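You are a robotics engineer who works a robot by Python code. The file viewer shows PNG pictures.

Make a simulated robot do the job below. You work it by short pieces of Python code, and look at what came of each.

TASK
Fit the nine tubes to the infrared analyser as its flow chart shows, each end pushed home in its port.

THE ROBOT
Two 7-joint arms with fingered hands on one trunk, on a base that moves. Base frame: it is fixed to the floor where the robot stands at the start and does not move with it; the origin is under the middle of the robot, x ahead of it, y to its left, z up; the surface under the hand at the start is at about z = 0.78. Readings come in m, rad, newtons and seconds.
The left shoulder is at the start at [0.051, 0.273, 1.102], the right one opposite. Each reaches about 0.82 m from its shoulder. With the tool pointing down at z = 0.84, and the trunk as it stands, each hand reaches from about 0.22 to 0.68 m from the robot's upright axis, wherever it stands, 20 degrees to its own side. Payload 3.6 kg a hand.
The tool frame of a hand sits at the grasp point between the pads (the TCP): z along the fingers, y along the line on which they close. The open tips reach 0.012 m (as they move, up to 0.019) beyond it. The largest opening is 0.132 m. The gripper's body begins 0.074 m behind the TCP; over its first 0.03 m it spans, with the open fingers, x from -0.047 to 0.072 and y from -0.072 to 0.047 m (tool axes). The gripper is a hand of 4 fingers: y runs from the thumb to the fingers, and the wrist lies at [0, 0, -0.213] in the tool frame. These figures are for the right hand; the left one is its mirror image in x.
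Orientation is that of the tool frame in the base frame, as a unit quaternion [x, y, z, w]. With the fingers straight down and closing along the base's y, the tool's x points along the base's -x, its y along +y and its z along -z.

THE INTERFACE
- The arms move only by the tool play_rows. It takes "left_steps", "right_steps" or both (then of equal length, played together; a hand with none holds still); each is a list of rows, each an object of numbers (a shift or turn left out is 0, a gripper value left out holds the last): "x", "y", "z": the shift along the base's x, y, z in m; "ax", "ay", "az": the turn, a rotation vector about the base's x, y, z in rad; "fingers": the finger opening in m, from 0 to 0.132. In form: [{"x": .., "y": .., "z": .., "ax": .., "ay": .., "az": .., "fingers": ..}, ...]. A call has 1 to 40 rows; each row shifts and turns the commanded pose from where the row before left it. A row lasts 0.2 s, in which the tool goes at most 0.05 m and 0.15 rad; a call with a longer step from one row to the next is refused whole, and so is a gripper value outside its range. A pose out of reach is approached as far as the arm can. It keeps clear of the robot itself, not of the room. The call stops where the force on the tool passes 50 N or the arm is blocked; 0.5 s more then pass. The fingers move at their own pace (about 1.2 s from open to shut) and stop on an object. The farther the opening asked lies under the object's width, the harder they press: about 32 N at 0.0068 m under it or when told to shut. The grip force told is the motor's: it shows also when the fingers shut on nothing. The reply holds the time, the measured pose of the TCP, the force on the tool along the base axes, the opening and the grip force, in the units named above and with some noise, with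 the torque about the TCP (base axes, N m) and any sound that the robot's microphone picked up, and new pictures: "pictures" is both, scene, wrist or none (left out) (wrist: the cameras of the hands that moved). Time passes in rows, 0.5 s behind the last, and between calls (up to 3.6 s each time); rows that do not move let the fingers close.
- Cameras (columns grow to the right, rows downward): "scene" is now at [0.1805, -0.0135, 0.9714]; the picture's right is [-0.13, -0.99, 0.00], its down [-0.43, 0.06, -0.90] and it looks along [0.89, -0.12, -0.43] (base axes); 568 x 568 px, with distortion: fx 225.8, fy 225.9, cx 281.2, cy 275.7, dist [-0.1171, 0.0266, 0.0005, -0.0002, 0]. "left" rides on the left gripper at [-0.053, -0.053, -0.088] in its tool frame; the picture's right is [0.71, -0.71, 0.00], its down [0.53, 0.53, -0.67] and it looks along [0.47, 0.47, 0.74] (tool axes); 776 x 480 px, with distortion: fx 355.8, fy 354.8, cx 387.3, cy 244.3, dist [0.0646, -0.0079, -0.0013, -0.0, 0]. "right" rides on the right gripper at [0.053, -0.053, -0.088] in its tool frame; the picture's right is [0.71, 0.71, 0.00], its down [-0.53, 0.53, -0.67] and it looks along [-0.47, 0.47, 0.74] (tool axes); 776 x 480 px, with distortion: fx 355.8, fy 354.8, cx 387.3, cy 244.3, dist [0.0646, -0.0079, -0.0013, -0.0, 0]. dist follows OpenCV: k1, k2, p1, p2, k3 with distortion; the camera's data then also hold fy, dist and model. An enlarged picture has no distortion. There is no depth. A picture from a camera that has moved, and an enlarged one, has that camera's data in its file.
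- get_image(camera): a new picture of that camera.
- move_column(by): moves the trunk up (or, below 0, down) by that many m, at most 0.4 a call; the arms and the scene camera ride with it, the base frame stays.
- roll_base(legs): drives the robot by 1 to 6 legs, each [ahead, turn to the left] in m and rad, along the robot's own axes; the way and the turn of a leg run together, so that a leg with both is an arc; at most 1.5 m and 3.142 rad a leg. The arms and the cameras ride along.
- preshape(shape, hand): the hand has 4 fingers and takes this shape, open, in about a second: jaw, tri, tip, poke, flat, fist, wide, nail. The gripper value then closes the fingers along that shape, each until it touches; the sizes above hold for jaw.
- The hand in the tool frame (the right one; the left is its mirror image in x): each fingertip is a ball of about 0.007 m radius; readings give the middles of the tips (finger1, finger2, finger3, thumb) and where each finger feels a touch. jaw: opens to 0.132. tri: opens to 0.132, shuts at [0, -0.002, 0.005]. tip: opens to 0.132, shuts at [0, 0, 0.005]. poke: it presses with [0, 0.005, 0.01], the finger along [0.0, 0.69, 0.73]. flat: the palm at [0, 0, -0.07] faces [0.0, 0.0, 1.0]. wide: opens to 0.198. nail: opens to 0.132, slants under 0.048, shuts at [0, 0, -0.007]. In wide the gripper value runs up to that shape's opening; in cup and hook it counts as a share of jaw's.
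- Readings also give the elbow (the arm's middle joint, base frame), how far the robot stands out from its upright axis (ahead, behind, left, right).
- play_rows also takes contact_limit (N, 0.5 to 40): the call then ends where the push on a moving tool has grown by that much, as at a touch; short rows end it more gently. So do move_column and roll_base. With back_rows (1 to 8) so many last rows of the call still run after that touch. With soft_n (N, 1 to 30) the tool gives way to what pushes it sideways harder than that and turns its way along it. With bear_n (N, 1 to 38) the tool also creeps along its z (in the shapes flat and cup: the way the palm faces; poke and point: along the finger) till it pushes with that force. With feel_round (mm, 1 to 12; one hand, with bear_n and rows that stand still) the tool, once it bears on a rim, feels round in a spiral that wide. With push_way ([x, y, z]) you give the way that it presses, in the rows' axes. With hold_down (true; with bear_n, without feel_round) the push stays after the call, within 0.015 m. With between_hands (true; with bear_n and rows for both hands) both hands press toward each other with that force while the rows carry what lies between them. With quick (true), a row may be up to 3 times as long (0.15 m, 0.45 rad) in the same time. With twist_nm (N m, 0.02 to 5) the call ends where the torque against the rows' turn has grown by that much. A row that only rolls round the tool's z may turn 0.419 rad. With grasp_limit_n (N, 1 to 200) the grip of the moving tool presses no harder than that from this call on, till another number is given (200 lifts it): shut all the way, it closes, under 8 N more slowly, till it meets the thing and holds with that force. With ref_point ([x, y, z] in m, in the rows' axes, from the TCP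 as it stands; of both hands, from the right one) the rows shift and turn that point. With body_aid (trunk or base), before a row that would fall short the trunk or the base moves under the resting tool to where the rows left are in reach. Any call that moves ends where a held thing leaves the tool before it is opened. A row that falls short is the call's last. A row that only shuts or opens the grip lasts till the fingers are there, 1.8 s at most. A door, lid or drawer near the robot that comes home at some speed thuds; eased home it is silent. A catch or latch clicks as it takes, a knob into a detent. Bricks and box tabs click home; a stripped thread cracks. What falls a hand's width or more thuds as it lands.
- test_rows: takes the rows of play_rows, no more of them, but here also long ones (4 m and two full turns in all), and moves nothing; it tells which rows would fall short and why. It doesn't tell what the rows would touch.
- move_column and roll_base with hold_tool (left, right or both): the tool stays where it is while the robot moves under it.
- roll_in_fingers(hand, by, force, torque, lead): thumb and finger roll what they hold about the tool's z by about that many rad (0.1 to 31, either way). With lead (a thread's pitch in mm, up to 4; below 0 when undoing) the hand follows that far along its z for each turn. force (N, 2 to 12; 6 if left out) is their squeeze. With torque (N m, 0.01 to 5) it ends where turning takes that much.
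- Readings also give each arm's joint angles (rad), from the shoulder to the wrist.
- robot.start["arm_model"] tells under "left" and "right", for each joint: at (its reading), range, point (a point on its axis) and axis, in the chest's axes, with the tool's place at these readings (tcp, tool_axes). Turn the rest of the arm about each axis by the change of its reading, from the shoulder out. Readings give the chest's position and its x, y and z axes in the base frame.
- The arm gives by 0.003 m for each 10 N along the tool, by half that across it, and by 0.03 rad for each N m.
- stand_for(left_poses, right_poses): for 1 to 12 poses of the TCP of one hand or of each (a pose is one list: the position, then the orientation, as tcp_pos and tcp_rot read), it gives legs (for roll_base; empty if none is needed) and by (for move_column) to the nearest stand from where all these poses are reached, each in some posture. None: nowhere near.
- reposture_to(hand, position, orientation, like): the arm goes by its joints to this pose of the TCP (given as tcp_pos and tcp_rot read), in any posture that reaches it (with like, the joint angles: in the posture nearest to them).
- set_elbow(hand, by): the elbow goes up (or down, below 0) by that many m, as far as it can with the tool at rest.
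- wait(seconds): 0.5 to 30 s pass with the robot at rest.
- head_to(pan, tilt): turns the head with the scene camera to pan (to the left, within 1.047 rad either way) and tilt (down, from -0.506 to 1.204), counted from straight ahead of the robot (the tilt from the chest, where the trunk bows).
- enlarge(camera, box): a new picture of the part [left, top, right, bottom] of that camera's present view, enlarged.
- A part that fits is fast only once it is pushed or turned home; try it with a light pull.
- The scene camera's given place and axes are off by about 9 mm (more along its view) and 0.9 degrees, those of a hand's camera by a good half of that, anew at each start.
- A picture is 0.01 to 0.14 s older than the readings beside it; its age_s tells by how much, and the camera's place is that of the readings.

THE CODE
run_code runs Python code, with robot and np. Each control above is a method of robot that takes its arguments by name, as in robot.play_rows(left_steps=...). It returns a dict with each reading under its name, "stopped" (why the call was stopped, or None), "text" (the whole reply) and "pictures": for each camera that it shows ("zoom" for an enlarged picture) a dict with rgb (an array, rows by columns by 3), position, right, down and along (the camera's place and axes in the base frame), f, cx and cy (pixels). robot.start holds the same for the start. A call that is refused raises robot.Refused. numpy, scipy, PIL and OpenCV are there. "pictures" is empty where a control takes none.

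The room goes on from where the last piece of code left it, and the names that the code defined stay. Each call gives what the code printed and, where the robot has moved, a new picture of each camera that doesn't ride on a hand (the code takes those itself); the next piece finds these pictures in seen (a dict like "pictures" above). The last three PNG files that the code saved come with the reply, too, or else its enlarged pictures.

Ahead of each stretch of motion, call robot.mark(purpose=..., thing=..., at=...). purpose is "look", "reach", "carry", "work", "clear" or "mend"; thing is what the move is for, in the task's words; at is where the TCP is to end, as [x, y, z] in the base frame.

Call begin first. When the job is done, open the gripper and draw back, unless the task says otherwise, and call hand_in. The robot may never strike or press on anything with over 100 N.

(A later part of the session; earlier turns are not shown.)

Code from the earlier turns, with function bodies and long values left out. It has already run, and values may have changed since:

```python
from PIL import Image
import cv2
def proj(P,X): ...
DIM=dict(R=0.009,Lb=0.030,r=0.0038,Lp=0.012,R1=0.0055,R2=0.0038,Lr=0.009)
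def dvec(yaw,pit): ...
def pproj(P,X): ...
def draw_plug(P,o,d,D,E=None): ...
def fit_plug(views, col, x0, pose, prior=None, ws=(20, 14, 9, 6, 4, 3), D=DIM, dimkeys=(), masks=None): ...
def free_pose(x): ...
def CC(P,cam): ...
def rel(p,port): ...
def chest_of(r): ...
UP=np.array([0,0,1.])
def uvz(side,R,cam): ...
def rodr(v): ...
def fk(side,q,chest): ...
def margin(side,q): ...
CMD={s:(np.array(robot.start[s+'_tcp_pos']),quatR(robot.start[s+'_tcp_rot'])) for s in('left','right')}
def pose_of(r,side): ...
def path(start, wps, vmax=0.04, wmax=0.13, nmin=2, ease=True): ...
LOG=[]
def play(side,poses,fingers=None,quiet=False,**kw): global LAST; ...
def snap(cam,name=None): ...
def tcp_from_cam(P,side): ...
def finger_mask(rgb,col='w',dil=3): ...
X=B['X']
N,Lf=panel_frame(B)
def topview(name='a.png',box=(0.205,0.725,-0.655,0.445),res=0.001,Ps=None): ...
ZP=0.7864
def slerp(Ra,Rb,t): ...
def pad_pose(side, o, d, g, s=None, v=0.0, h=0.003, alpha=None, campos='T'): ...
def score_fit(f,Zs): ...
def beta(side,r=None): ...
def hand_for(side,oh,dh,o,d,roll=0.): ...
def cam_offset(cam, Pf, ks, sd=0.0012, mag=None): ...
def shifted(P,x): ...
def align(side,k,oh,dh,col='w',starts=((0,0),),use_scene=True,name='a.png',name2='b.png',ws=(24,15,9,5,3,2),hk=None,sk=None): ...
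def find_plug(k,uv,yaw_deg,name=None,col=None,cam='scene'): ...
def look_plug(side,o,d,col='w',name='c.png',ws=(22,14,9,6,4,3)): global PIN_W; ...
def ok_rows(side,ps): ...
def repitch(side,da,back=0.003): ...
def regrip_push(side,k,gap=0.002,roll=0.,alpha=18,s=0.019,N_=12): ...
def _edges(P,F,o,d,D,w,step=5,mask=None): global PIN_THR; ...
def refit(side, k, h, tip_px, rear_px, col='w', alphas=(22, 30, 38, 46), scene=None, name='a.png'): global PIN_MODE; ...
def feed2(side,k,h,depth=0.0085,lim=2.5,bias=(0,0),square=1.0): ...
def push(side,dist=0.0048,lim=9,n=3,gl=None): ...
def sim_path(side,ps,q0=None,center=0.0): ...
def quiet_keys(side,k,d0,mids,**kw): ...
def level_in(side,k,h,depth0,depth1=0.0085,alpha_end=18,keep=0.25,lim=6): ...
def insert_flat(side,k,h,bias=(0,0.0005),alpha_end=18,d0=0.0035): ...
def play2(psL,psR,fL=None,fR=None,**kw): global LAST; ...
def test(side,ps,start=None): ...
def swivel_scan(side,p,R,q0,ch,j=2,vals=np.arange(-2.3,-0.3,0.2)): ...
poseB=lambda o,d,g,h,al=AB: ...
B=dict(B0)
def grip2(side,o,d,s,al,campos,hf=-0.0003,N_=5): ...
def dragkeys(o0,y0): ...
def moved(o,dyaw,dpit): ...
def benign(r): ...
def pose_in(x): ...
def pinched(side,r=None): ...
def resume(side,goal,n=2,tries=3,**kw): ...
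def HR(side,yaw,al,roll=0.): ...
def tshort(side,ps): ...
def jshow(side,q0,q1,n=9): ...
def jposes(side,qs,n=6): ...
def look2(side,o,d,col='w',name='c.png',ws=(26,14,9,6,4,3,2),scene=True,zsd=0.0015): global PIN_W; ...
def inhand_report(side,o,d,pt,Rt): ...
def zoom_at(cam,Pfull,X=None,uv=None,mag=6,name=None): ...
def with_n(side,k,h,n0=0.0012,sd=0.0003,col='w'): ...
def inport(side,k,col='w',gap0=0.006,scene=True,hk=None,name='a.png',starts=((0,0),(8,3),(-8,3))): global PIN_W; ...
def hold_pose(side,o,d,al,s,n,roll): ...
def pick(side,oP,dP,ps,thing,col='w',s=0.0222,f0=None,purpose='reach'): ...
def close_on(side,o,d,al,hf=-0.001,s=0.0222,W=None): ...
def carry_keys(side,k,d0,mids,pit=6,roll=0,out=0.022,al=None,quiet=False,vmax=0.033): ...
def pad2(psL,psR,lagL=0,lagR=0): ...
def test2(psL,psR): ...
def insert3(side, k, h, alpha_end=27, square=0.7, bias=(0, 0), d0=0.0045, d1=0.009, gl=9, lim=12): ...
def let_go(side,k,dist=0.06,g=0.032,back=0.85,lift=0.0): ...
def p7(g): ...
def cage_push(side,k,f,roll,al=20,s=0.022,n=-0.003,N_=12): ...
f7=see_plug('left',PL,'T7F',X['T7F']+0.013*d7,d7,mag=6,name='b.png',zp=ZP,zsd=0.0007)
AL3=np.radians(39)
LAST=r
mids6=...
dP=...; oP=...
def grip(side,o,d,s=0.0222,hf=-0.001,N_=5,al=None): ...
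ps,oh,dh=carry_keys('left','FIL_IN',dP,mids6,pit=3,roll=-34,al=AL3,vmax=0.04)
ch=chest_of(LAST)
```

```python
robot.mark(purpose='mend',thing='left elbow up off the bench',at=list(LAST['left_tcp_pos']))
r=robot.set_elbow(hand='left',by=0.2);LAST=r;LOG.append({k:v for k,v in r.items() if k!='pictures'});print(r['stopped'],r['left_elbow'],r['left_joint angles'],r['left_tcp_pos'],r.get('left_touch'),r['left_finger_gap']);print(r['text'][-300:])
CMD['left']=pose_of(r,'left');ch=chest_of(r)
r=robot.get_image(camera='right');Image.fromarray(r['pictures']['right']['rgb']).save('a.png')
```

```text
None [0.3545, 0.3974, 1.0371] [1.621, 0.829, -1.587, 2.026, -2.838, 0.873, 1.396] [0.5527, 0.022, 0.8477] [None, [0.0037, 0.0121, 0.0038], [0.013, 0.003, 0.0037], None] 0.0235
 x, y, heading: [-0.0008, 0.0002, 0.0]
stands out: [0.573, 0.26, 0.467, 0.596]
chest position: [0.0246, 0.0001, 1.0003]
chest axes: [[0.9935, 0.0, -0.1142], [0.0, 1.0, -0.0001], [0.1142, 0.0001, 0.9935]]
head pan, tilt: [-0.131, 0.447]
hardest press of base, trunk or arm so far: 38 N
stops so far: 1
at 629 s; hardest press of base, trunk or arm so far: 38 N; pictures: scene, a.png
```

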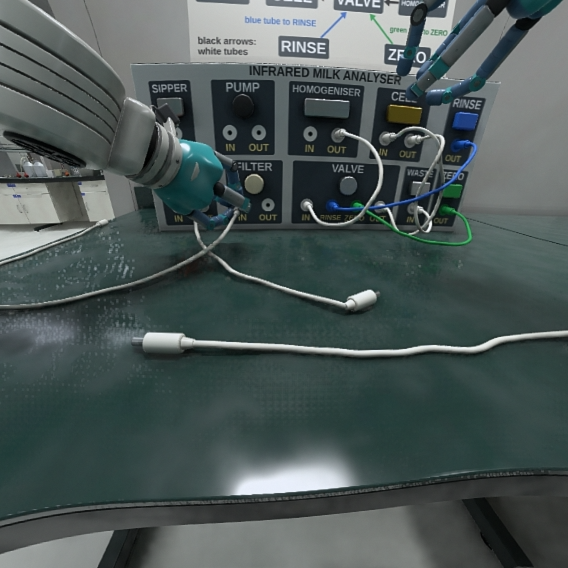

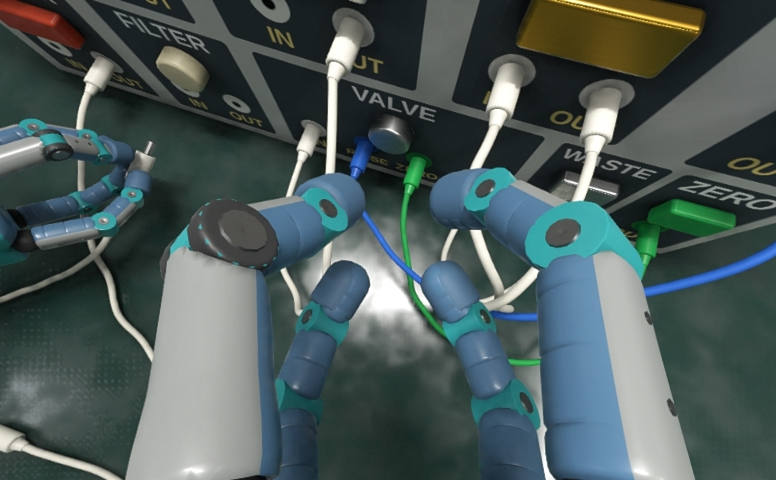

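```python
def elbow_track(side,ps,q0=None):
    Q=sim_path(side,ps,q0);E=np.array([fk(side,q[:7],ch)[2][3] for q in Q]);print('  margins',np.array([margin(side,q[:7]) for q in Q]).round(2),'elbow z min %.3f'%E[:,2].min());return Q
h=align('left','FIL_IN',oh,dh,starts=((0,0),(6,0),(12,0)),hk=['FIL_IN','FIL_OUT'],sk=['HOM_IN'],use_scene=False,name2='b.png')
g1=hand_for('left',h['oh'],h['dh'],X['FIL_IN']-0.034*N,dvec(B['yaw'],np.radians(np.degrees(h['alpha'])-38)),np.radians(-34))
ps=path(CMD['left'],[g1],vmax=0.015,wmax=0.08);Q=elbow_track('left',ps+[(g1[0]+0.036*N,g1[1])]);print(Q.round(2))
```

```text
left panel seen off (out,left,up) [-0.84 -0.13  2.91] inliers {'FIL_IN': 120, 'FIL_OUT': 118}
  scene panel seen off (out,left,up) [ 0.11  0.03 -0.14] inliers {'HOM_IN': 120}
  starts [(110, [-9.2, 16.9]), (110, [-9.2, 16.8]), (110, [-9.3, 16.8])]
  plug yaw,pitch to port [-5.7 16.9] n [92, 28] [0.11, 0.3] [1.0, 1.0] | in hand [ 2.4 -1.1 20.7] alpha 50.0 yaw -1.5 s 21.6 n 3.7
  TIP (out,left,up) mm [62.58 -7.11 13.33]
  margins [0.03 0.07 0.1  0.13 0.14 0.2 ] elbow z min 1.033
[[ 1.61  0.82 -1.59  2.   -2.83  0.86  1.4   1.  ]
 [ 1.62  0.81 -1.58  1.95 -2.8   0.83  1.4   1.  ]
 [ 1.62  0.8  -1.58  1.9  -2.76  0.81  1.41  1.  ]
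 [ 1.62  0.79 -1.58  1.87 -2.74  0.79  1.41  1.  ]
 [ 1.62  0.78 -1.58  1.85 -2.73  0.78  1.41  1.  ]
 [ 1.64  0.74 -1.6   1.69 -2.67  0.67  1.35  1.  ]]
at 634 s; hardest press of base, trunk or arm so far: 38 N; pictures: a.png, b.png
```

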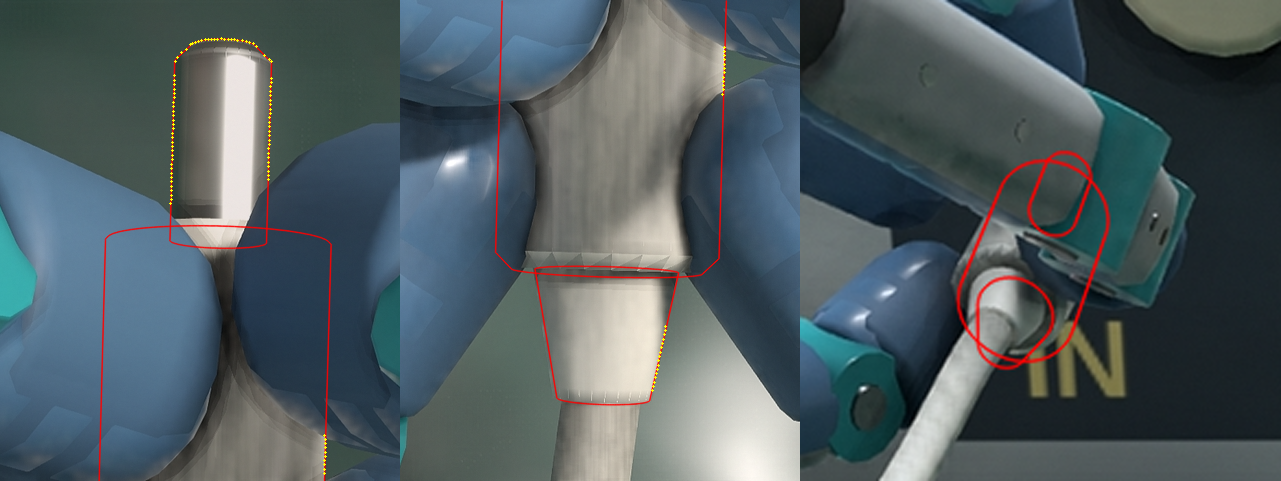

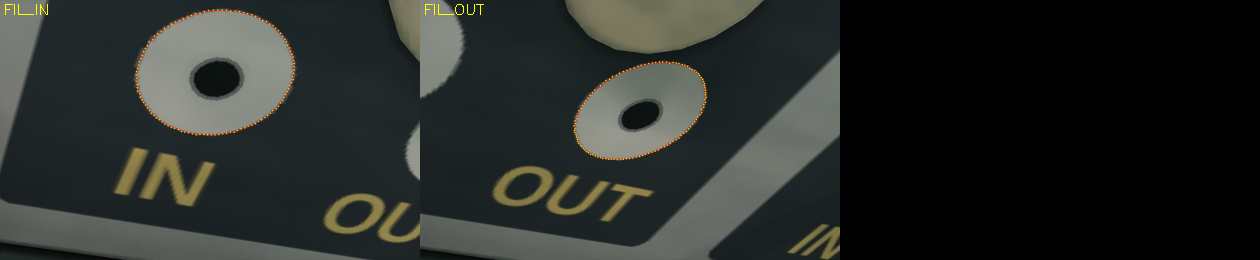

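```python
dT=rodr(N*np.radians(-34))@dvec(B['yaw'],np.radians(9))
g1=hand_for('left',h['oh'],h['dh'],X['FIL_IN']-0.024*N-0.012*dT,dT,np.radians(-34))
ps=path(CMD['left'],[g1],vmax=0.018,wmax=0.09);Q=elbow_track('left',ps)
robot.mark(purpose='carry',thing='white tube to FILTER IN',at=ps[-1][0].tolist())
r=play('left',ps);print(r['left_elbow'],r['left_joint angles']);ch=chest_of(r)
def multi(side,k,oh,dh,others,hk,col='w',starts=((0,0),),name='a.png',ws=(20,13,8,5,3,2),use_own=True):
    # others: {camera:[rings]}
    Pf=snap(side);xo,ims=cam_offset(side,Pf,hk,sd=0.002);pt,Rt=tcp_from_cam(Pf,side);pt=pt-xo;o,d=pt+Rt@oh,Rt@dh;Zs=[];Ms=[];Pc=shifted(CC(Pf,side),xo)
    for s_ in (0.001,-0.024):
        Z=zoom_at(side,Pf,uv=proj(Pc,o+s_*d),mag=6);Zs.append(shifted(CC(Z,side),xo));Ms.append(finger_mask(Z['rgb'],col,4))
    for cam,ks in others.items():
        Po=snap(cam);xs,_=cam_offset(cam,Po,ks,sd=0.0008 if cam=='scene' else 0.0012);Z=zoom_at(cam,Po,uv=proj(CC(Po,cam),o-0.008*d),mag=6);Zs.append(shifted(CC(Z,cam),xs));Ms.append(finger_mask(Z['rgb'],col,1))
    u,v,z=uvz(side,Rt,'T');piv=o-0.02*d;res=[]
    for a,b in starts:
        d1=rodr(-v*np.radians(a))@rodr(np.cross(d,v)*np.radians(b))@d;yw=np.arctan2(d1[1],d1[0]);pit=np.arcsin(d1[2])
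        f=fit_plug(Zs[:2] if use_own else Zs[2:],col,np.r_[piv+0.02*d1,yw,pit],free_pose,prior=lambda x:np.r_[(x[:3]-0.02*dvec(x[3],x[4])-piv)/0.002,(x[3]-yw)/0.25,(x[4]-pit)/0.25],ws=ws,masks=Ms[:2] if use_own else Ms[2:]);res.append((score_fit(f,Zs[:2] if use_own else Zs[2:]),f))
    res.sort(key=lambda t:-t[0]);f=res[0][1];print('  starts',[(round(s),np.degrees(g['x'][3:]-[B['yaw'],0]).round(1).tolist(),(rel(g['o']+0.012*g['d'],k)*1000).round(1).tolist()) for s,g in res])
    f.update(pt=pt,Rt=Rt,oh=(f['o']-pt)@Rt,dh=f['d']@Rt,tip=f['o']+0.012*f['d'],Zs=Zs,Ms=Ms);inhand_report(side,f['o'],f['d'],pt,Rt);CMD[side]=(pt,Rt);show_multi(f,name);return f
def show_multi(f,name='a.png'):
    Zs=f['Zs'];out=[draw_plug(Z,f['o'],f['d'],DIM)[:,218:558] for Z in Zs[:2]]
    for Z in Zs[2:]:
        im=draw_plug(Z,f['o'],f['d'],DIM);uv=pproj(Z,f['o']-0.008*f['d'])[0].astype(int).clip(0,np.array(im.shape[1::-1])-1);w=110 if im.shape[0]>500 else 140
        out.append(cv2.resize(np.pad(im,((w,w),(w,w),(0,0)))[uv[1]:uv[1]+2*w,uv[0]:uv[0]+2*w],(481,481),interpolation=cv2.INTER_CUBIC))
    Image.fromarray(np.hstack(out)).save(name)
h=multi('left','FIL_IN',h['oh'],h['dh'],{'scene':['FIL_OUT','HOM_IN'],'right':['FIL_IN','FIL_OUT']},['FIL_IN','FIL_OUT'],starts=((0,0),(-5,0),(-10,0)));snap('right','b.png');snap('left','c.png');
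```

```text
margins [0.05 0.12 0.19 0.24 0.27] elbow z min 1.036
t=635.7 left pos [0.5893 0.0204 0.8386] err(mm) [-0.8 -0.6  1.4] rot err [-0. -2. -5.] F [0.2, 0.0, 0.5] gap 0.0235 grip 6.6 | stopped: None
    left_touch: [-, [0.004, 0.0124, 0.0046], [0.0131, 0.0036, 0.0047], -]
[0.3618, 0.3731, 1.0426] [1.655, 0.749, -1.574, 1.84, -2.602, 0.866, 1.424]
  left panel seen off (out,left,up) [-1.14  0.68  1.48] inliers {'FIL_IN': 119, 'FIL_OUT': 3}
  scene panel seen off (out,left,up) [ 0.21 -0.17 -0.14] inliers {'FIL_OUT': 120, 'HOM_IN': 120}
  right panel seen off (out,left,up) [ 0.78 -0.08  0.99] inliers {'FIL_IN': 67, 'FIL_OUT': 120}
  starts [(102, [4.6, 8.1], [24.9, -1.3, 0.1]), (102, [4.6, 8.1], [24.9, -1.3, 0.1]), (73, [4.0, 7.1], [24.3, -1.3, 0.1])]
  in hand alpha 50.3 yaw -1.8 s 21.5 n 3.8 v -1.3
at 646 s; hardest press of base, trunk or arm so far: 38 N; pictures: scene, a.png, b.png, c.png
```

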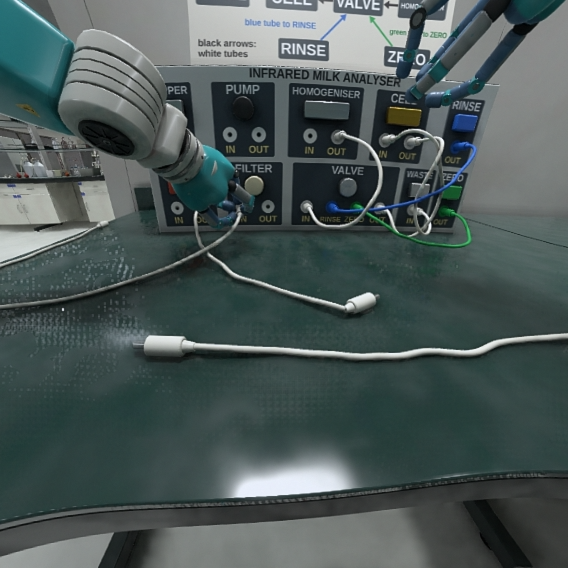

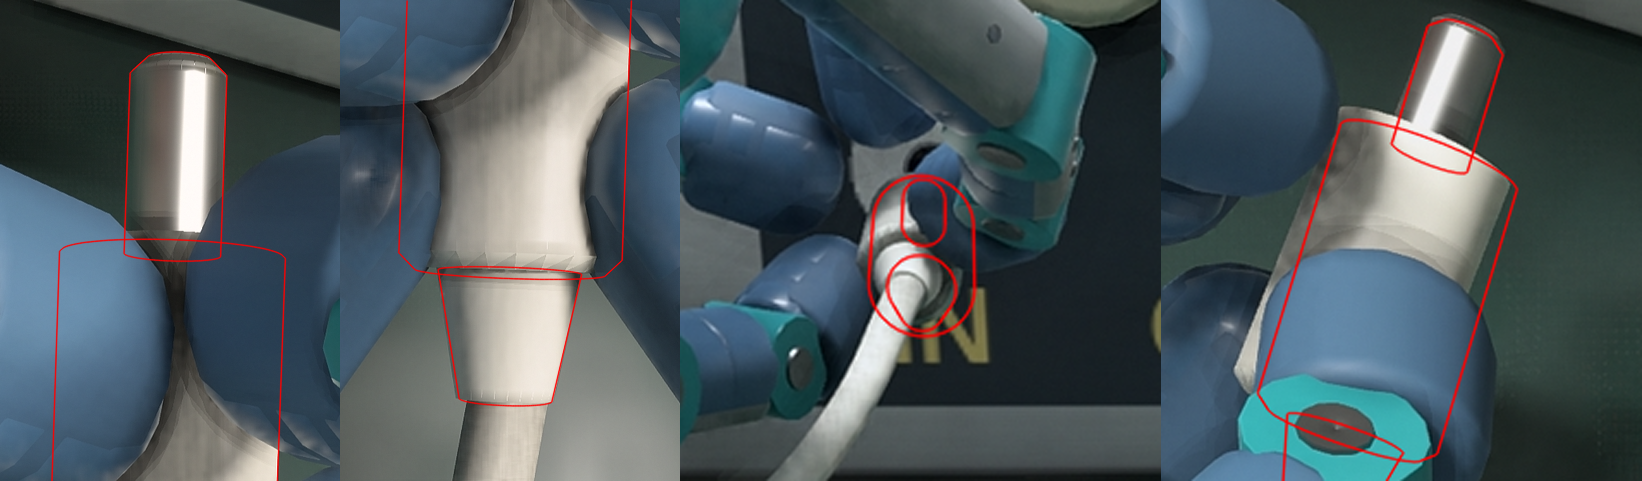

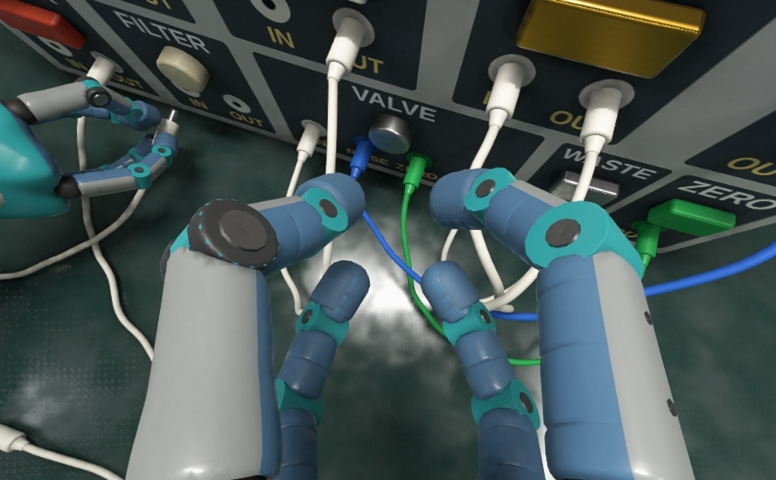

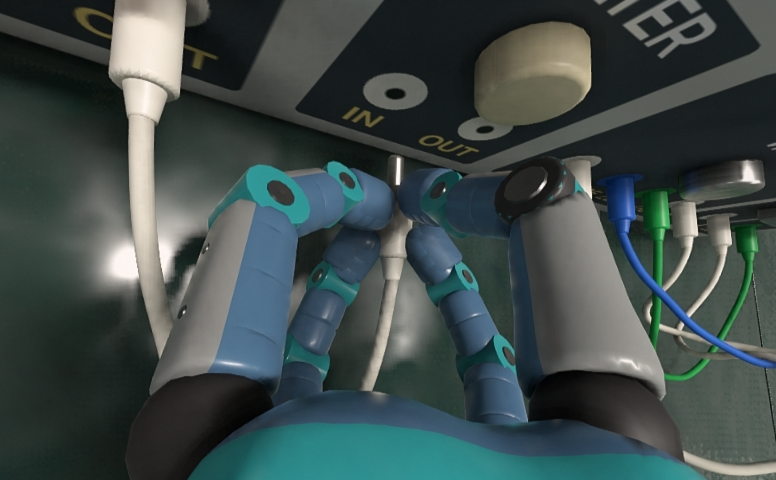

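```python
def joint(side,k,h,col='w',da=(0,-4),ws=(8,6,4,3,2),idx=None):
    idx=idx or range(len(h['Zs']));Zs=[h['Zs'][i] for i in idx];Ms=[h['Ms'][i] for i in idx];pt,Rt=h['pt'],h['Rt'];u,v,z=uvz(side,Rt,'T');res=[]
    for a in da:
        d1=rodr(-v*np.radians(a))@h['d'];x0=np.r_[h['tip']-0.012*d1,np.arctan2(d1[1],d1[0]),np.arcsin(d1[2])]
        f=fit_plug(Zs,col,x0,free_pose,prior=lambda x:np.r_[(x[:3]-x0[:3])/0.003,(x[3:]-x0[3:])/0.2],ws=ws,masks=Ms);res.append((score_fit(f,Zs),f))
        print('  ',round(res[-1][0]),np.degrees(f['x'][3:]-[B['yaw'],0]).round(1),(rel(f['o']+0.012*f['d'],k)*1000).round(1),[len(e[0]) for e in f['Es']],f['med'])
    f=max(res,key=lambda t:t[0])[1];f.update(pt=pt,Rt=Rt,oh=(f['o']-pt)@Rt,dh=f['d']@Rt,tip=f['o']+0.012*f['d'],Zs=h['Zs'],Ms=h['Ms']);inhand_report(side,f['o'],f['d'],pt,Rt);show_multi(f);return f
h2=joint('left','FIL_IN',h,da=(0,-4,-6))
```

```text
145 [2.3 5.2] [25.  -1.4 -0. ] [88, 31, 8, 63] [0.21, 0.47, 0.74, 0.12]
   145 [2.3 5.2] [25.  -1.4 -0. ] [88, 31, 8, 63] [0.21, 0.47, 0.74, 0.12]
   136 [2.4 5.1] [24.4 -1.3  0. ] [74, 31, 7, 70] [0.16, 0.49, 0.98, 0.12]
  in hand alpha 46.5 yaw -2.1 s 21.6 n 1.7 v -1.2
at 646 s; hardest press of base, trunk or arm so far: 38 N; pictures: a.png
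```

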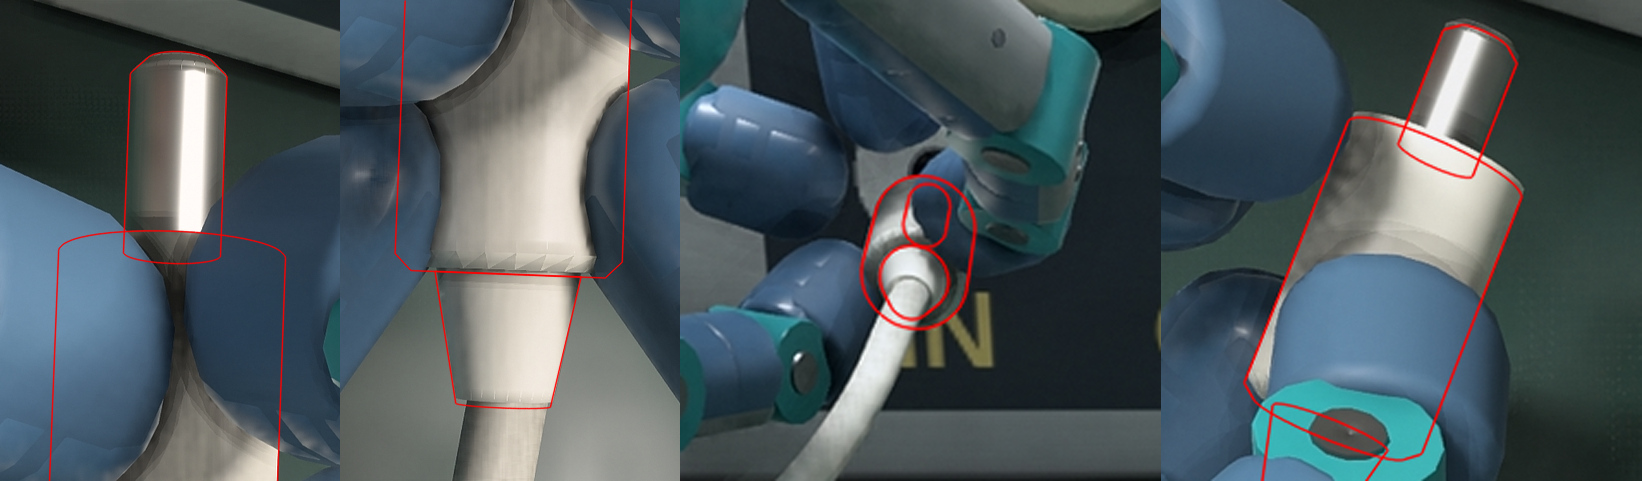

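```python
ok=insert3('left','FIL_IN',h2,alpha_end=33,square=0.0,d0=0.0045,gl=12,lim=13);print(LAST['left_elbow'],LAST['left_joint angles'])
def peek2(side,k,other):
    P=snap(side);Z=zoom_at(side,P,uv=(388,235 if side=='right' else 210),mag=2.6);Po=snap(other);Zs=zoom_at(other,Po,uv=proj(CC(Po,other),X[k]-0.02*N),mag=6 if other=='scene' else 4)['rgb']
    Image.fromarray(np.hstack([Z['rgb'],Zs[43:524] if other=='scene' else Zs[:481]])).save('b.png')
peek2('left','FIL_IN','right')
```

```text
t=650.4 left pos [0.6234 0.0219 0.8402] err(mm) [1.9 1.5 1.1] rot err [-1.  8.  4.] F [0.8, 0.0, -0.7] gap 0.0233 grip 6.8 | stopped: None
    left_touch: [-, [0.0041, 0.012, 0.0053], [0.0146, 0.0039, 0.0056], -]
[(1, 'tip u,z', np.float64(-10.6), np.float64(3.7), 'touch', np.float64(-11.4), np.float64(5.3)), (2, 'tip u,z', np.float64(-11.2), np.float64(4.3), 'touch', np.float64(-13.1), np.float64(5.6))]
  flatten 8.0 deg (left 0.4), pin depth by travel 10.8 mm
t=652.1 left pos [0.6246 0.0211 0.8406] err(mm) [-1.9  1.   1.5] rot err [-0.  7.  2.] F [-5.1, 3.5, 1.0] gap 0.0232 grip 11.4 | stopped: None
    left_touch: [-, [0.0037, 0.0115, 0.0064], [0.0136, 0.0033, 0.0071], -]
    heard: snap
  SNAP
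[(1, 'tip u,z', np.float64(-9.2), np.float64(3.2), 'touch', np.float64(-10.7), np.float64(6.4)), (2, 'tip u,z', np.float64(-11.2), np.float64(4.3), 'touch', np.float64(-12.0), np.float64(7.1))]
[0.3691, 0.3578, 1.0241] [1.607, 0.681, -1.555, 1.726, -2.752, 0.915, 1.473]
at 654 s; hardest press of base, trunk or arm so far: 38 N; pictures: scene, b.png
```

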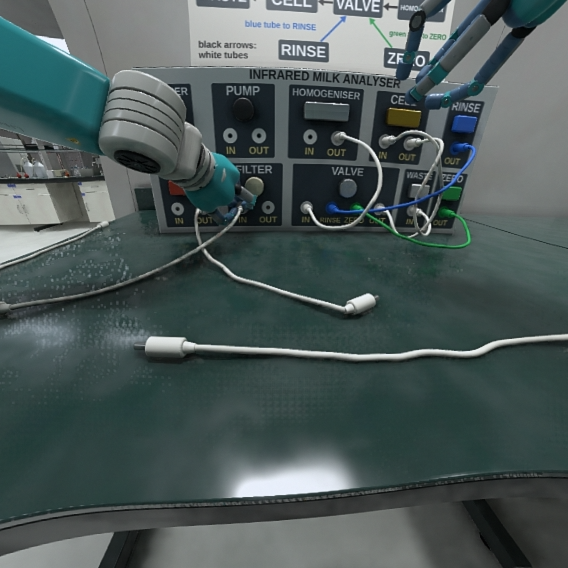

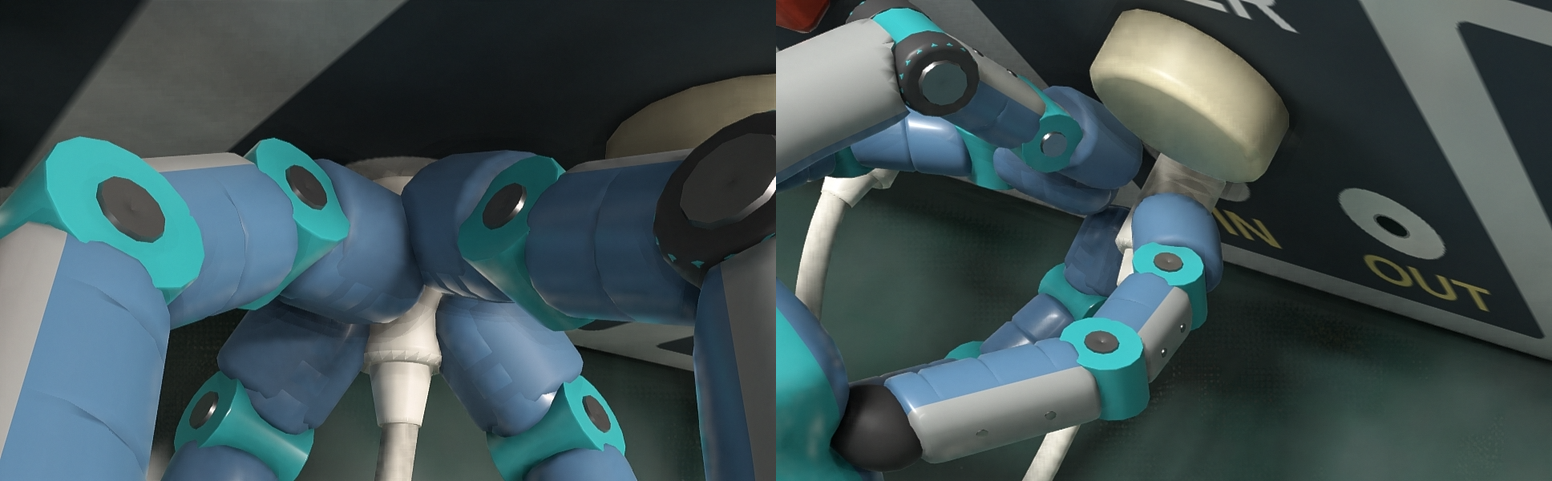

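```python
ch=chest_of(LAST);p0,R0=CMD['left'];z=R0[:,2];zz=z-(z@N)*N;p0=p0-N*5/2600;Rb=HR('left',-12,46,-22)
ps=[(p0,R0),(p0-N*0.003,R0),(p0-N*0.010-zz*0.002,R0),(p0-N*0.022-zz*0.016,slerp(R0,Rb,0.15)),(p0-N*0.04-zz*0.045,slerp(R0,Rb,0.55)),(p0-N*0.055-zz*0.075,Rb)]
Q=elbow_track('left',ps)
if test('left',ps):
    robot.mark(purpose='clear',thing='tube end in FILTER IN',at=(ps[-1][0]+0.08*UP).tolist())
    r=play('left',ps,fingers=[None,0.032,0.032,0.034,None,None]);print(r['left_elbow'],r['left_joint angles'])
    if not r['stopped']:
        r=robot.move_column(by=0.08);LAST=r;ch=chest_of(r);print(r['stopped'],r['chest position'],r['left_tcp_pos'],r['left_elbow'],r['left_joint angles'],r['right_tcp_pos'],r['right_joint angles'])
        for s in('left','right'): CMD[s]=pose_of(r,s)
topview('a.png');snap('left','b.png');
```

```text
margins [0.09 0.08 0.08 0.15 0.35 0.63] elbow z min 1.022
every row is in reach
Traceback (most recent call last):
  File "code180", line 7, in <module>
    r=play('left',ps,fingers=[None,0.032,0.032,0.034,None,None]);print(r['left_elbow'],r['left_joint angles'])
  File "code14", line 13, in play
    r=robot.play_rows(**{side+'_steps':rows_of(CMD[side],ch,f)},**kw);LAST=r;LOG.append({k:v for k,v in r.items() if k!='pictures'})
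Refused: row 5 steps farther than a row can; nothing moved
at 657 s; hardest press of base, trunk or arm so far: 38 N; pictures: scene
```

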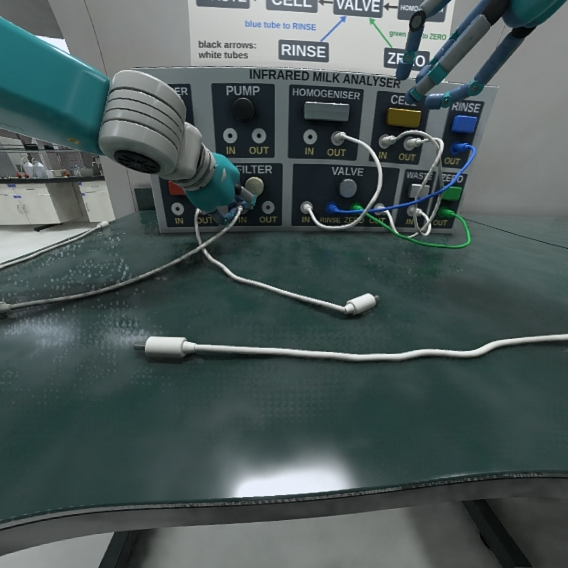

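```python
ps=[(p0,R0),(p0-N*0.003,R0),(p0-N*0.010-zz*0.002,R0),(p0-N*0.022-zz*0.016,slerp(R0,Rb,0.15)),(p0-N*0.036-zz*0.038,slerp(R0,Rb,0.45)),(p0-N*0.048-zz*0.06,slerp(R0,Rb,0.75)),(p0-N*0.055-zz*0.075,Rb)]
if test('left',ps):
    robot.mark(purpose='clear',thing='tube end in FILTER IN',at=(ps[-1][0]+0.08*UP).tolist())
    r=play('left',ps,fingers=[None,0.032,0.032,0.034,None,None,None]);print(r['left_elbow'],r['left_joint angles'])
    if not r['stopped']:
        r=robot.move_column(by=0.08);LAST=r;ch=chest_of(r);print(r['stopped'],r['chest position'],r['left_tcp_pos'],r['left_elbow'],r['left_joint angles'],r['right_tcp_pos'],r['right_joint angles'])
        for s in('left','right'): CMD[s]=pose_of(r,s)
topview('a.png');snap('left','b.png');
```

```text
every row is in reach
t=660.9 left pos [0.573  0.0458 0.8744] err(mm) [2.  0.5 0.7] rot err [1. 1. 3.] F [0.1, -0.2, 0.3] gap 0.035 grip 0.0 | stopped: None
[0.3432, 0.3865, 1.1172] [1.888, 0.867, -1.714, 1.885, -2.203, 0.716, 1.014]
None [0.0126, 0.0006, 1.0839] [0.5728, 0.0473, 0.9552] [0.3368, 0.4026, 1.0605] [1.335, 0.749, -1.065, 1.826, -2.26, 1.096, 0.588] [0.5018, -0.2194, 1.0873] [1.374, 1.344, -0.838, 2.293, 1.07, -1.262, -2.813]
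at 662 s; hardest press of base, trunk or arm so far: 38 N; pictures: scene, a.png, b.png
```

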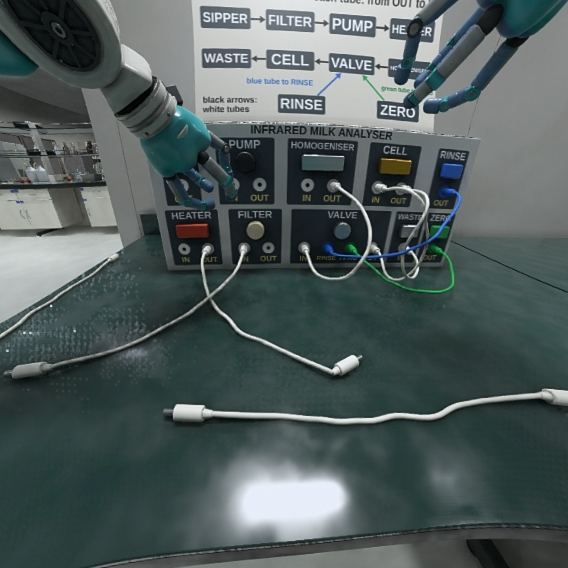

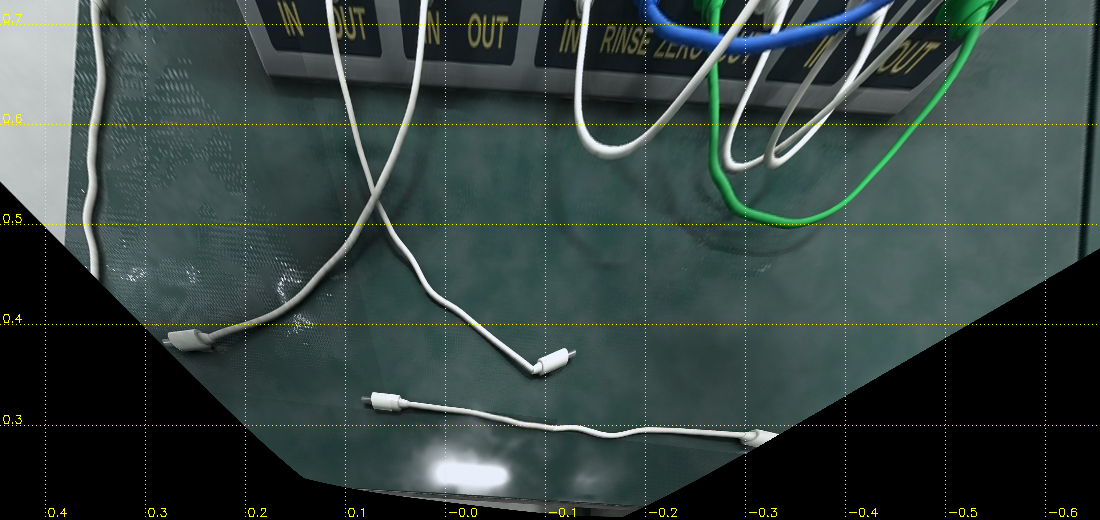

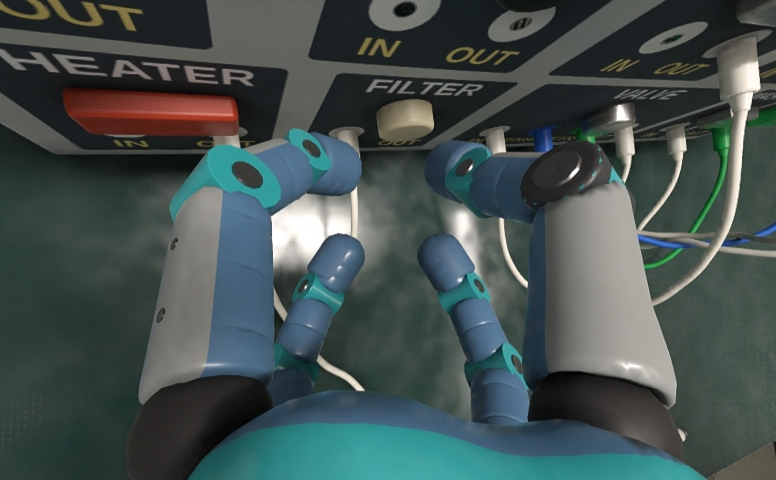

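```python
oP,dP=find_plug('T6N',(28,370),92,name='a.png')
o7=f7['o'].copy();o7[2]=ZP;d7=dvec(f7['x'][3],0)
for hh in (0.0,0.02,0.06):
    print(hh);Qs=swivel_scan('left',*pad_pose('left',o7,d7,0.034,h=hh),[1.53,.83,-2.09,1.04,.61,-.17,-2.28],ch,vals=[-2.3,-2.0,-1.7,-1.4])
P1=(np.array([0.66,0.345,0.93]),HR('left',-32,34))
psL=path(CMD['left'],[(np.array([0.545,0.13,0.97]),HR('left',-18,46,-14)),(np.array([0.575,0.28,0.96]),HR('left',-28,40,-4)),P1],vmax=0.045);QL=elbow_track('left',psL);print(QL[::2].round(2))
hov=pad_pose('right',oP,dP,0.034,h=0.02)
psR=path(CMD['right'],[(np.array([0.48,-0.02,1.03]),HR('right',40,36)),(np.array([0.42,0.17,0.92]),HR('right',75,37)),(hov[0]+[0.003,-0.01,0.035],HR('right',89,37)),hov],vmax=0.045);QR=elbow_track('right',psR);print(QR[::2].round(2))
```

```text
T6N o [0.381  0.2643 0.7864] yaw,pitch [96.8 -0.1] [0.1] [0.83] moved(mm) [-1.1 -4.   0.2]
0.0
-2.3 [ 1.62  0.77 -2.3   1.11  0.27 -0.23 -1.72] cost 3.3e-20 margin 0.27 elbow [0.343 0.395 1.118]
-2.0 [ 1.49  0.85 -2.    1.12  0.57 -0.3  -2.26] cost 2.8e-18 margin 0.57 elbow [0.331 0.422 1.094]
-1.7 [ 1.35  0.89 -1.7   1.12  0.69 -0.38 -2.62] cost 1.6e-17 margin 0.38 elbow [0.319 0.439 1.065]
-1.4 [ 1.2   0.88 -1.4   1.12  0.72 -0.47 -2.88] cost 1.7e-21 margin 0.12 elbow [0.307 0.449 1.034]
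0.02
-2.3 [ 1.66  0.8  -2.3   1.15  0.37 -0.23 -1.82] cost 1.8e-15 margin 0.27 elbow [0.34  0.399 1.133]
-2.0 [ 1.53  0.88 -2.    1.16  0.64 -0.31 -2.34] cost 1.7e-17 margin 0.57 elbow [0.328 0.426 1.108]
-1.7 [ 1.38  0.92 -1.7   1.16  0.74 -0.41 -2.66] cost 1.8e-16 margin 0.34 elbow [0.317 0.444 1.079]
-1.4 [ 1.23  0.91 -1.4   1.16  0.76 -0.5  -2.9 ] cost 4.7e-21 margin 0.10 elbow [0.306 0.454 1.046]
0.06
-2.3 [ 1.75  0.85 -2.3   1.22  0.59 -0.23 -2.05] cost 3.1e-21 margin 0.27 elbow [0.332 0.406 1.162]
-2.0 [ 1.61  0.93 -2.    1.22  0.8  -0.34 -2.49] cost 3.5e-15 margin 0.51 elbow [0.322 0.434 1.135]
-1.7 [ 1.45  0.97 -1.7   1.23  0.85 -0.45 -2.75] cost 6.2e-22 margin 0.25 elbow [0.313 0.452 1.104]
-1.4 [ 1.29  0.97 -1.4   1.23  0.84 -0.56 -2.95] cost 4.9e-20 margin 0.05 elbow [0.304 0.462 1.07 ]
  margins [0.63 0.53 0.49 0.48 0.51 0.57 0.69 0.86 1.   1.07] elbow z min 1.069
[[ 1.33  0.81 -1.06  1.88 -2.23  1.1   0.55  1.  ]
 [ 1.29  1.07 -1.04  2.03 -2.09  1.04  0.32  1.  ]
 [ 1.19  1.29 -1.03  2.   -1.97  0.83 -0.01  1.  ]
 [ 1.12  1.39 -1.05  1.82 -1.74  0.61 -0.48  1.  ]
 [ 1.08  1.27 -1.03  1.51 -1.46  0.53 -0.96  1.  ]]
  margins [0.18 0.18 0.16 0.14 0.11 0.04 0.   0.   0.   0.   0.   0.   0.   0.04 0.07] elbow z min 1.097
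[[ 1.38  1.29 -0.86  2.29  1.05 -1.26 -2.82  1.  ]
 [ 1.42  1.07 -0.93  2.25  0.98 -1.25 -2.84  1.  ]
 [ 1.44  0.87 -1.01  2.18  0.91 -1.19 -2.89  1.  ]
 [ 1.47  0.71 -1.14  2.06  0.9  -1.01 -3.    1.  ]
 [ 1.65  0.58 -1.43  1.91  0.91 -0.67 -3.    1.  ]
 [ 1.82  0.37 -1.71  1.69  0.95 -0.3  -3.    1.  ]
 [ 1.94  0.09 -1.97  1.41  1.03  0.08 -3.    1.  ]
 [ 1.95 -0.05 -2.15  1.24  1.    0.32 -2.94  1.  ]]
at 662 s; hardest press of base, trunk or arm so far: 38 N; pictures: a.png
```

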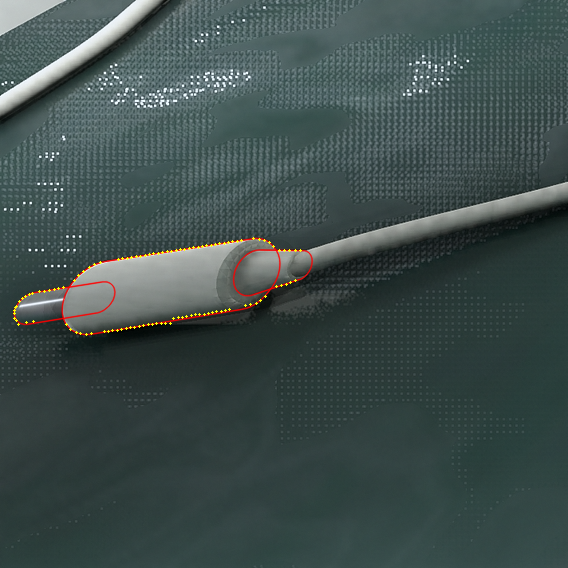

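```python
psR=path(CMD['right'],[(np.array([0.50,-0.03,1.04]),HR('right',36,22,6)),(np.array([0.435,0.18,0.92]),HR('right',72,24,6)),(hov[0]+[0.003,-0.006,0.03],HR('right',92,33,2)),hov],vmax=0.045);QR=elbow_track('right',psR);print(QR[::2].round(2))
sv=CMD['right'];CMD['right']=gp=pad_pose('right',oP,dP,0.017,h=0)
midsS=[((0.395,0.258,0.825),88,0,10),((0.44,0.228,0.875),62,0,36),((0.50,0.178,0.935),30,0,68),((0.562,0.136,0.955),8,0,84)]
pc,oh,dh=carry_keys('right','SIP_OUT',dP,midsS,pit=0,roll=88,quiet=True);CMD['right']=sv
Qc=elbow_track('right',pc,QR[-1,:7]);print(Qc[::3].round(2))
a,b=pad2(psL,psR,lagR=3);print(len(a),len(pc))
if test2(a,b):
    aa,bb=pad2(a,b+[gp]+pc[1::2]+[pc[-1],(pc[-1][0]+0.036*N,pc[-1][1])]);print(len(aa))
    if test2(aa,bb):
        robot.mark(purpose='reach',thing='white tube, end for SIPPER OUT',at=gp[0].tolist())
        r=play2(a,b,None,None);print(r['right_joint angles'],r['right_elbow'],r['left_joint angles'],r['left_elbow'])
        if not r['stopped']:
            oP,dP,f=look_plug('right',oP,dP)
            if f['inl'][0]>0.7 and len(f['Es'][0][0])>60: r=grip('right',oP,dP,s=0.0228)
```

```text
margins [0.21 0.21 0.22 0.25 0.29 0.23 0.17 0.12 0.05 0.   0.   0.   0.   0.03 0.09 0.12] elbow z min 1.031
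[[ 1.37  1.29 -0.85  2.3   1.02 -1.24 -2.79  1.  ]
 [ 1.34  1.08 -0.91  2.29  0.81 -1.18 -2.72  1.  ]
 [ 1.29  0.87 -0.99  2.22  0.57 -1.06 -2.71  1.  ]
 [ 1.3   0.7  -1.08  2.07  0.57 -0.88 -2.83  1.  ]
 [ 1.32  0.54 -1.19  1.91  0.59 -0.7  -2.95  1.  ]
 [ 1.45  0.4  -1.42  1.7   0.67 -0.38 -3.    1.  ]
 [ 1.72  0.23 -1.75  1.51  0.84 -0.07 -3.    1.  ]
 [ 1.92  0.   -2.07  1.28  0.92  0.26 -2.91  1.  ]]
  margins [0.07 0.19 0.3  0.37 0.42 0.45 0.46 0.42 0.32 0.27 0.4  0.52 0.62 0.71 0.67 0.62 0.56 0.47 0.37 0.3  0.26] elbow z min 0.848
[[ 1.88 -0.02 -2.09  1.24  0.9   0.29 -2.93  1.  ]
 [ 1.98  0.03 -2.14  1.29  1.05  0.33 -2.63  1.  ]
 [ 1.93  0.16 -2.04  1.39  1.21  0.24 -2.55  1.  ]
 [ 1.53  0.36 -1.52  1.51  1.24 -0.18 -2.73  1.  ]
 [ 1.17  0.35 -1.11  1.63  0.78 -0.45 -2.38  1.  ]
 [ 0.89  0.22 -0.84  1.71  0.39 -0.6  -2.15  1.  ]
 [ 0.71 -0.03 -0.61  1.61 -0.04 -0.6  -2.01  1.  ]]
19 21
every row is in reach
32
every row is in reach
t=667.9 left pos [0.6594 0.3441 0.9299] err(mm) [-0.6 -0.9 -0.1] rot err [ 1. -0.  3.] F [0.3, 0.5, -0.5] gap 0.035 grip 0.1 | stopped: None
t=667.9 right pos [0.3805 0.249  0.8254] err(mm) [-2.3  0.1  1.8] rot err [ 0. -1. -2.] F [0.3, 0.2, -0.1] gap 0.0342 grip 0.0 | stopped: None
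[1.796, 0.024, -1.944, 1.244, 0.213, 0.206, -2.37] [0.3382, -0.1526, 1.1197] [1.04, 1.222, -0.977, 1.45, -1.45, 0.543, -1.028] [0.2333, 0.5306, 1.0737]
  plug [0.3807 0.2658 0.7864] yaw 96.7 137 [0.1] [0.99] vs expected mm [-0.3  1.5  0. ] | hand err [-1.9  0.1  1.7]
t=670.8 right pos [0.383  0.2464 0.8001] err(mm) [ 0.  -0.1  2.3] rot err [-2.  1. -1.] F [0.8, -0.5, 4.8] gap 0.0062 grip 5.4 | stopped: None
    right_touch: [-, [-0.0032, 0.0133, 0.0044], [-0.0129, 0.0031, 0.0041], -]
[(1, 'tip u,z', np.float64(-10.8), np.float64(4.1), 'touch', np.float64(-11.7), np.float64(4.4)), (2, 'tip u,z', np.float64(-11.1), np.float64(4.0), 'touch', np.float64(-11.3), np.float64(4.1))]
at 671 s; hardest press of base, trunk or arm so far: 38 N; pictures: scene, c.png, b.png
```

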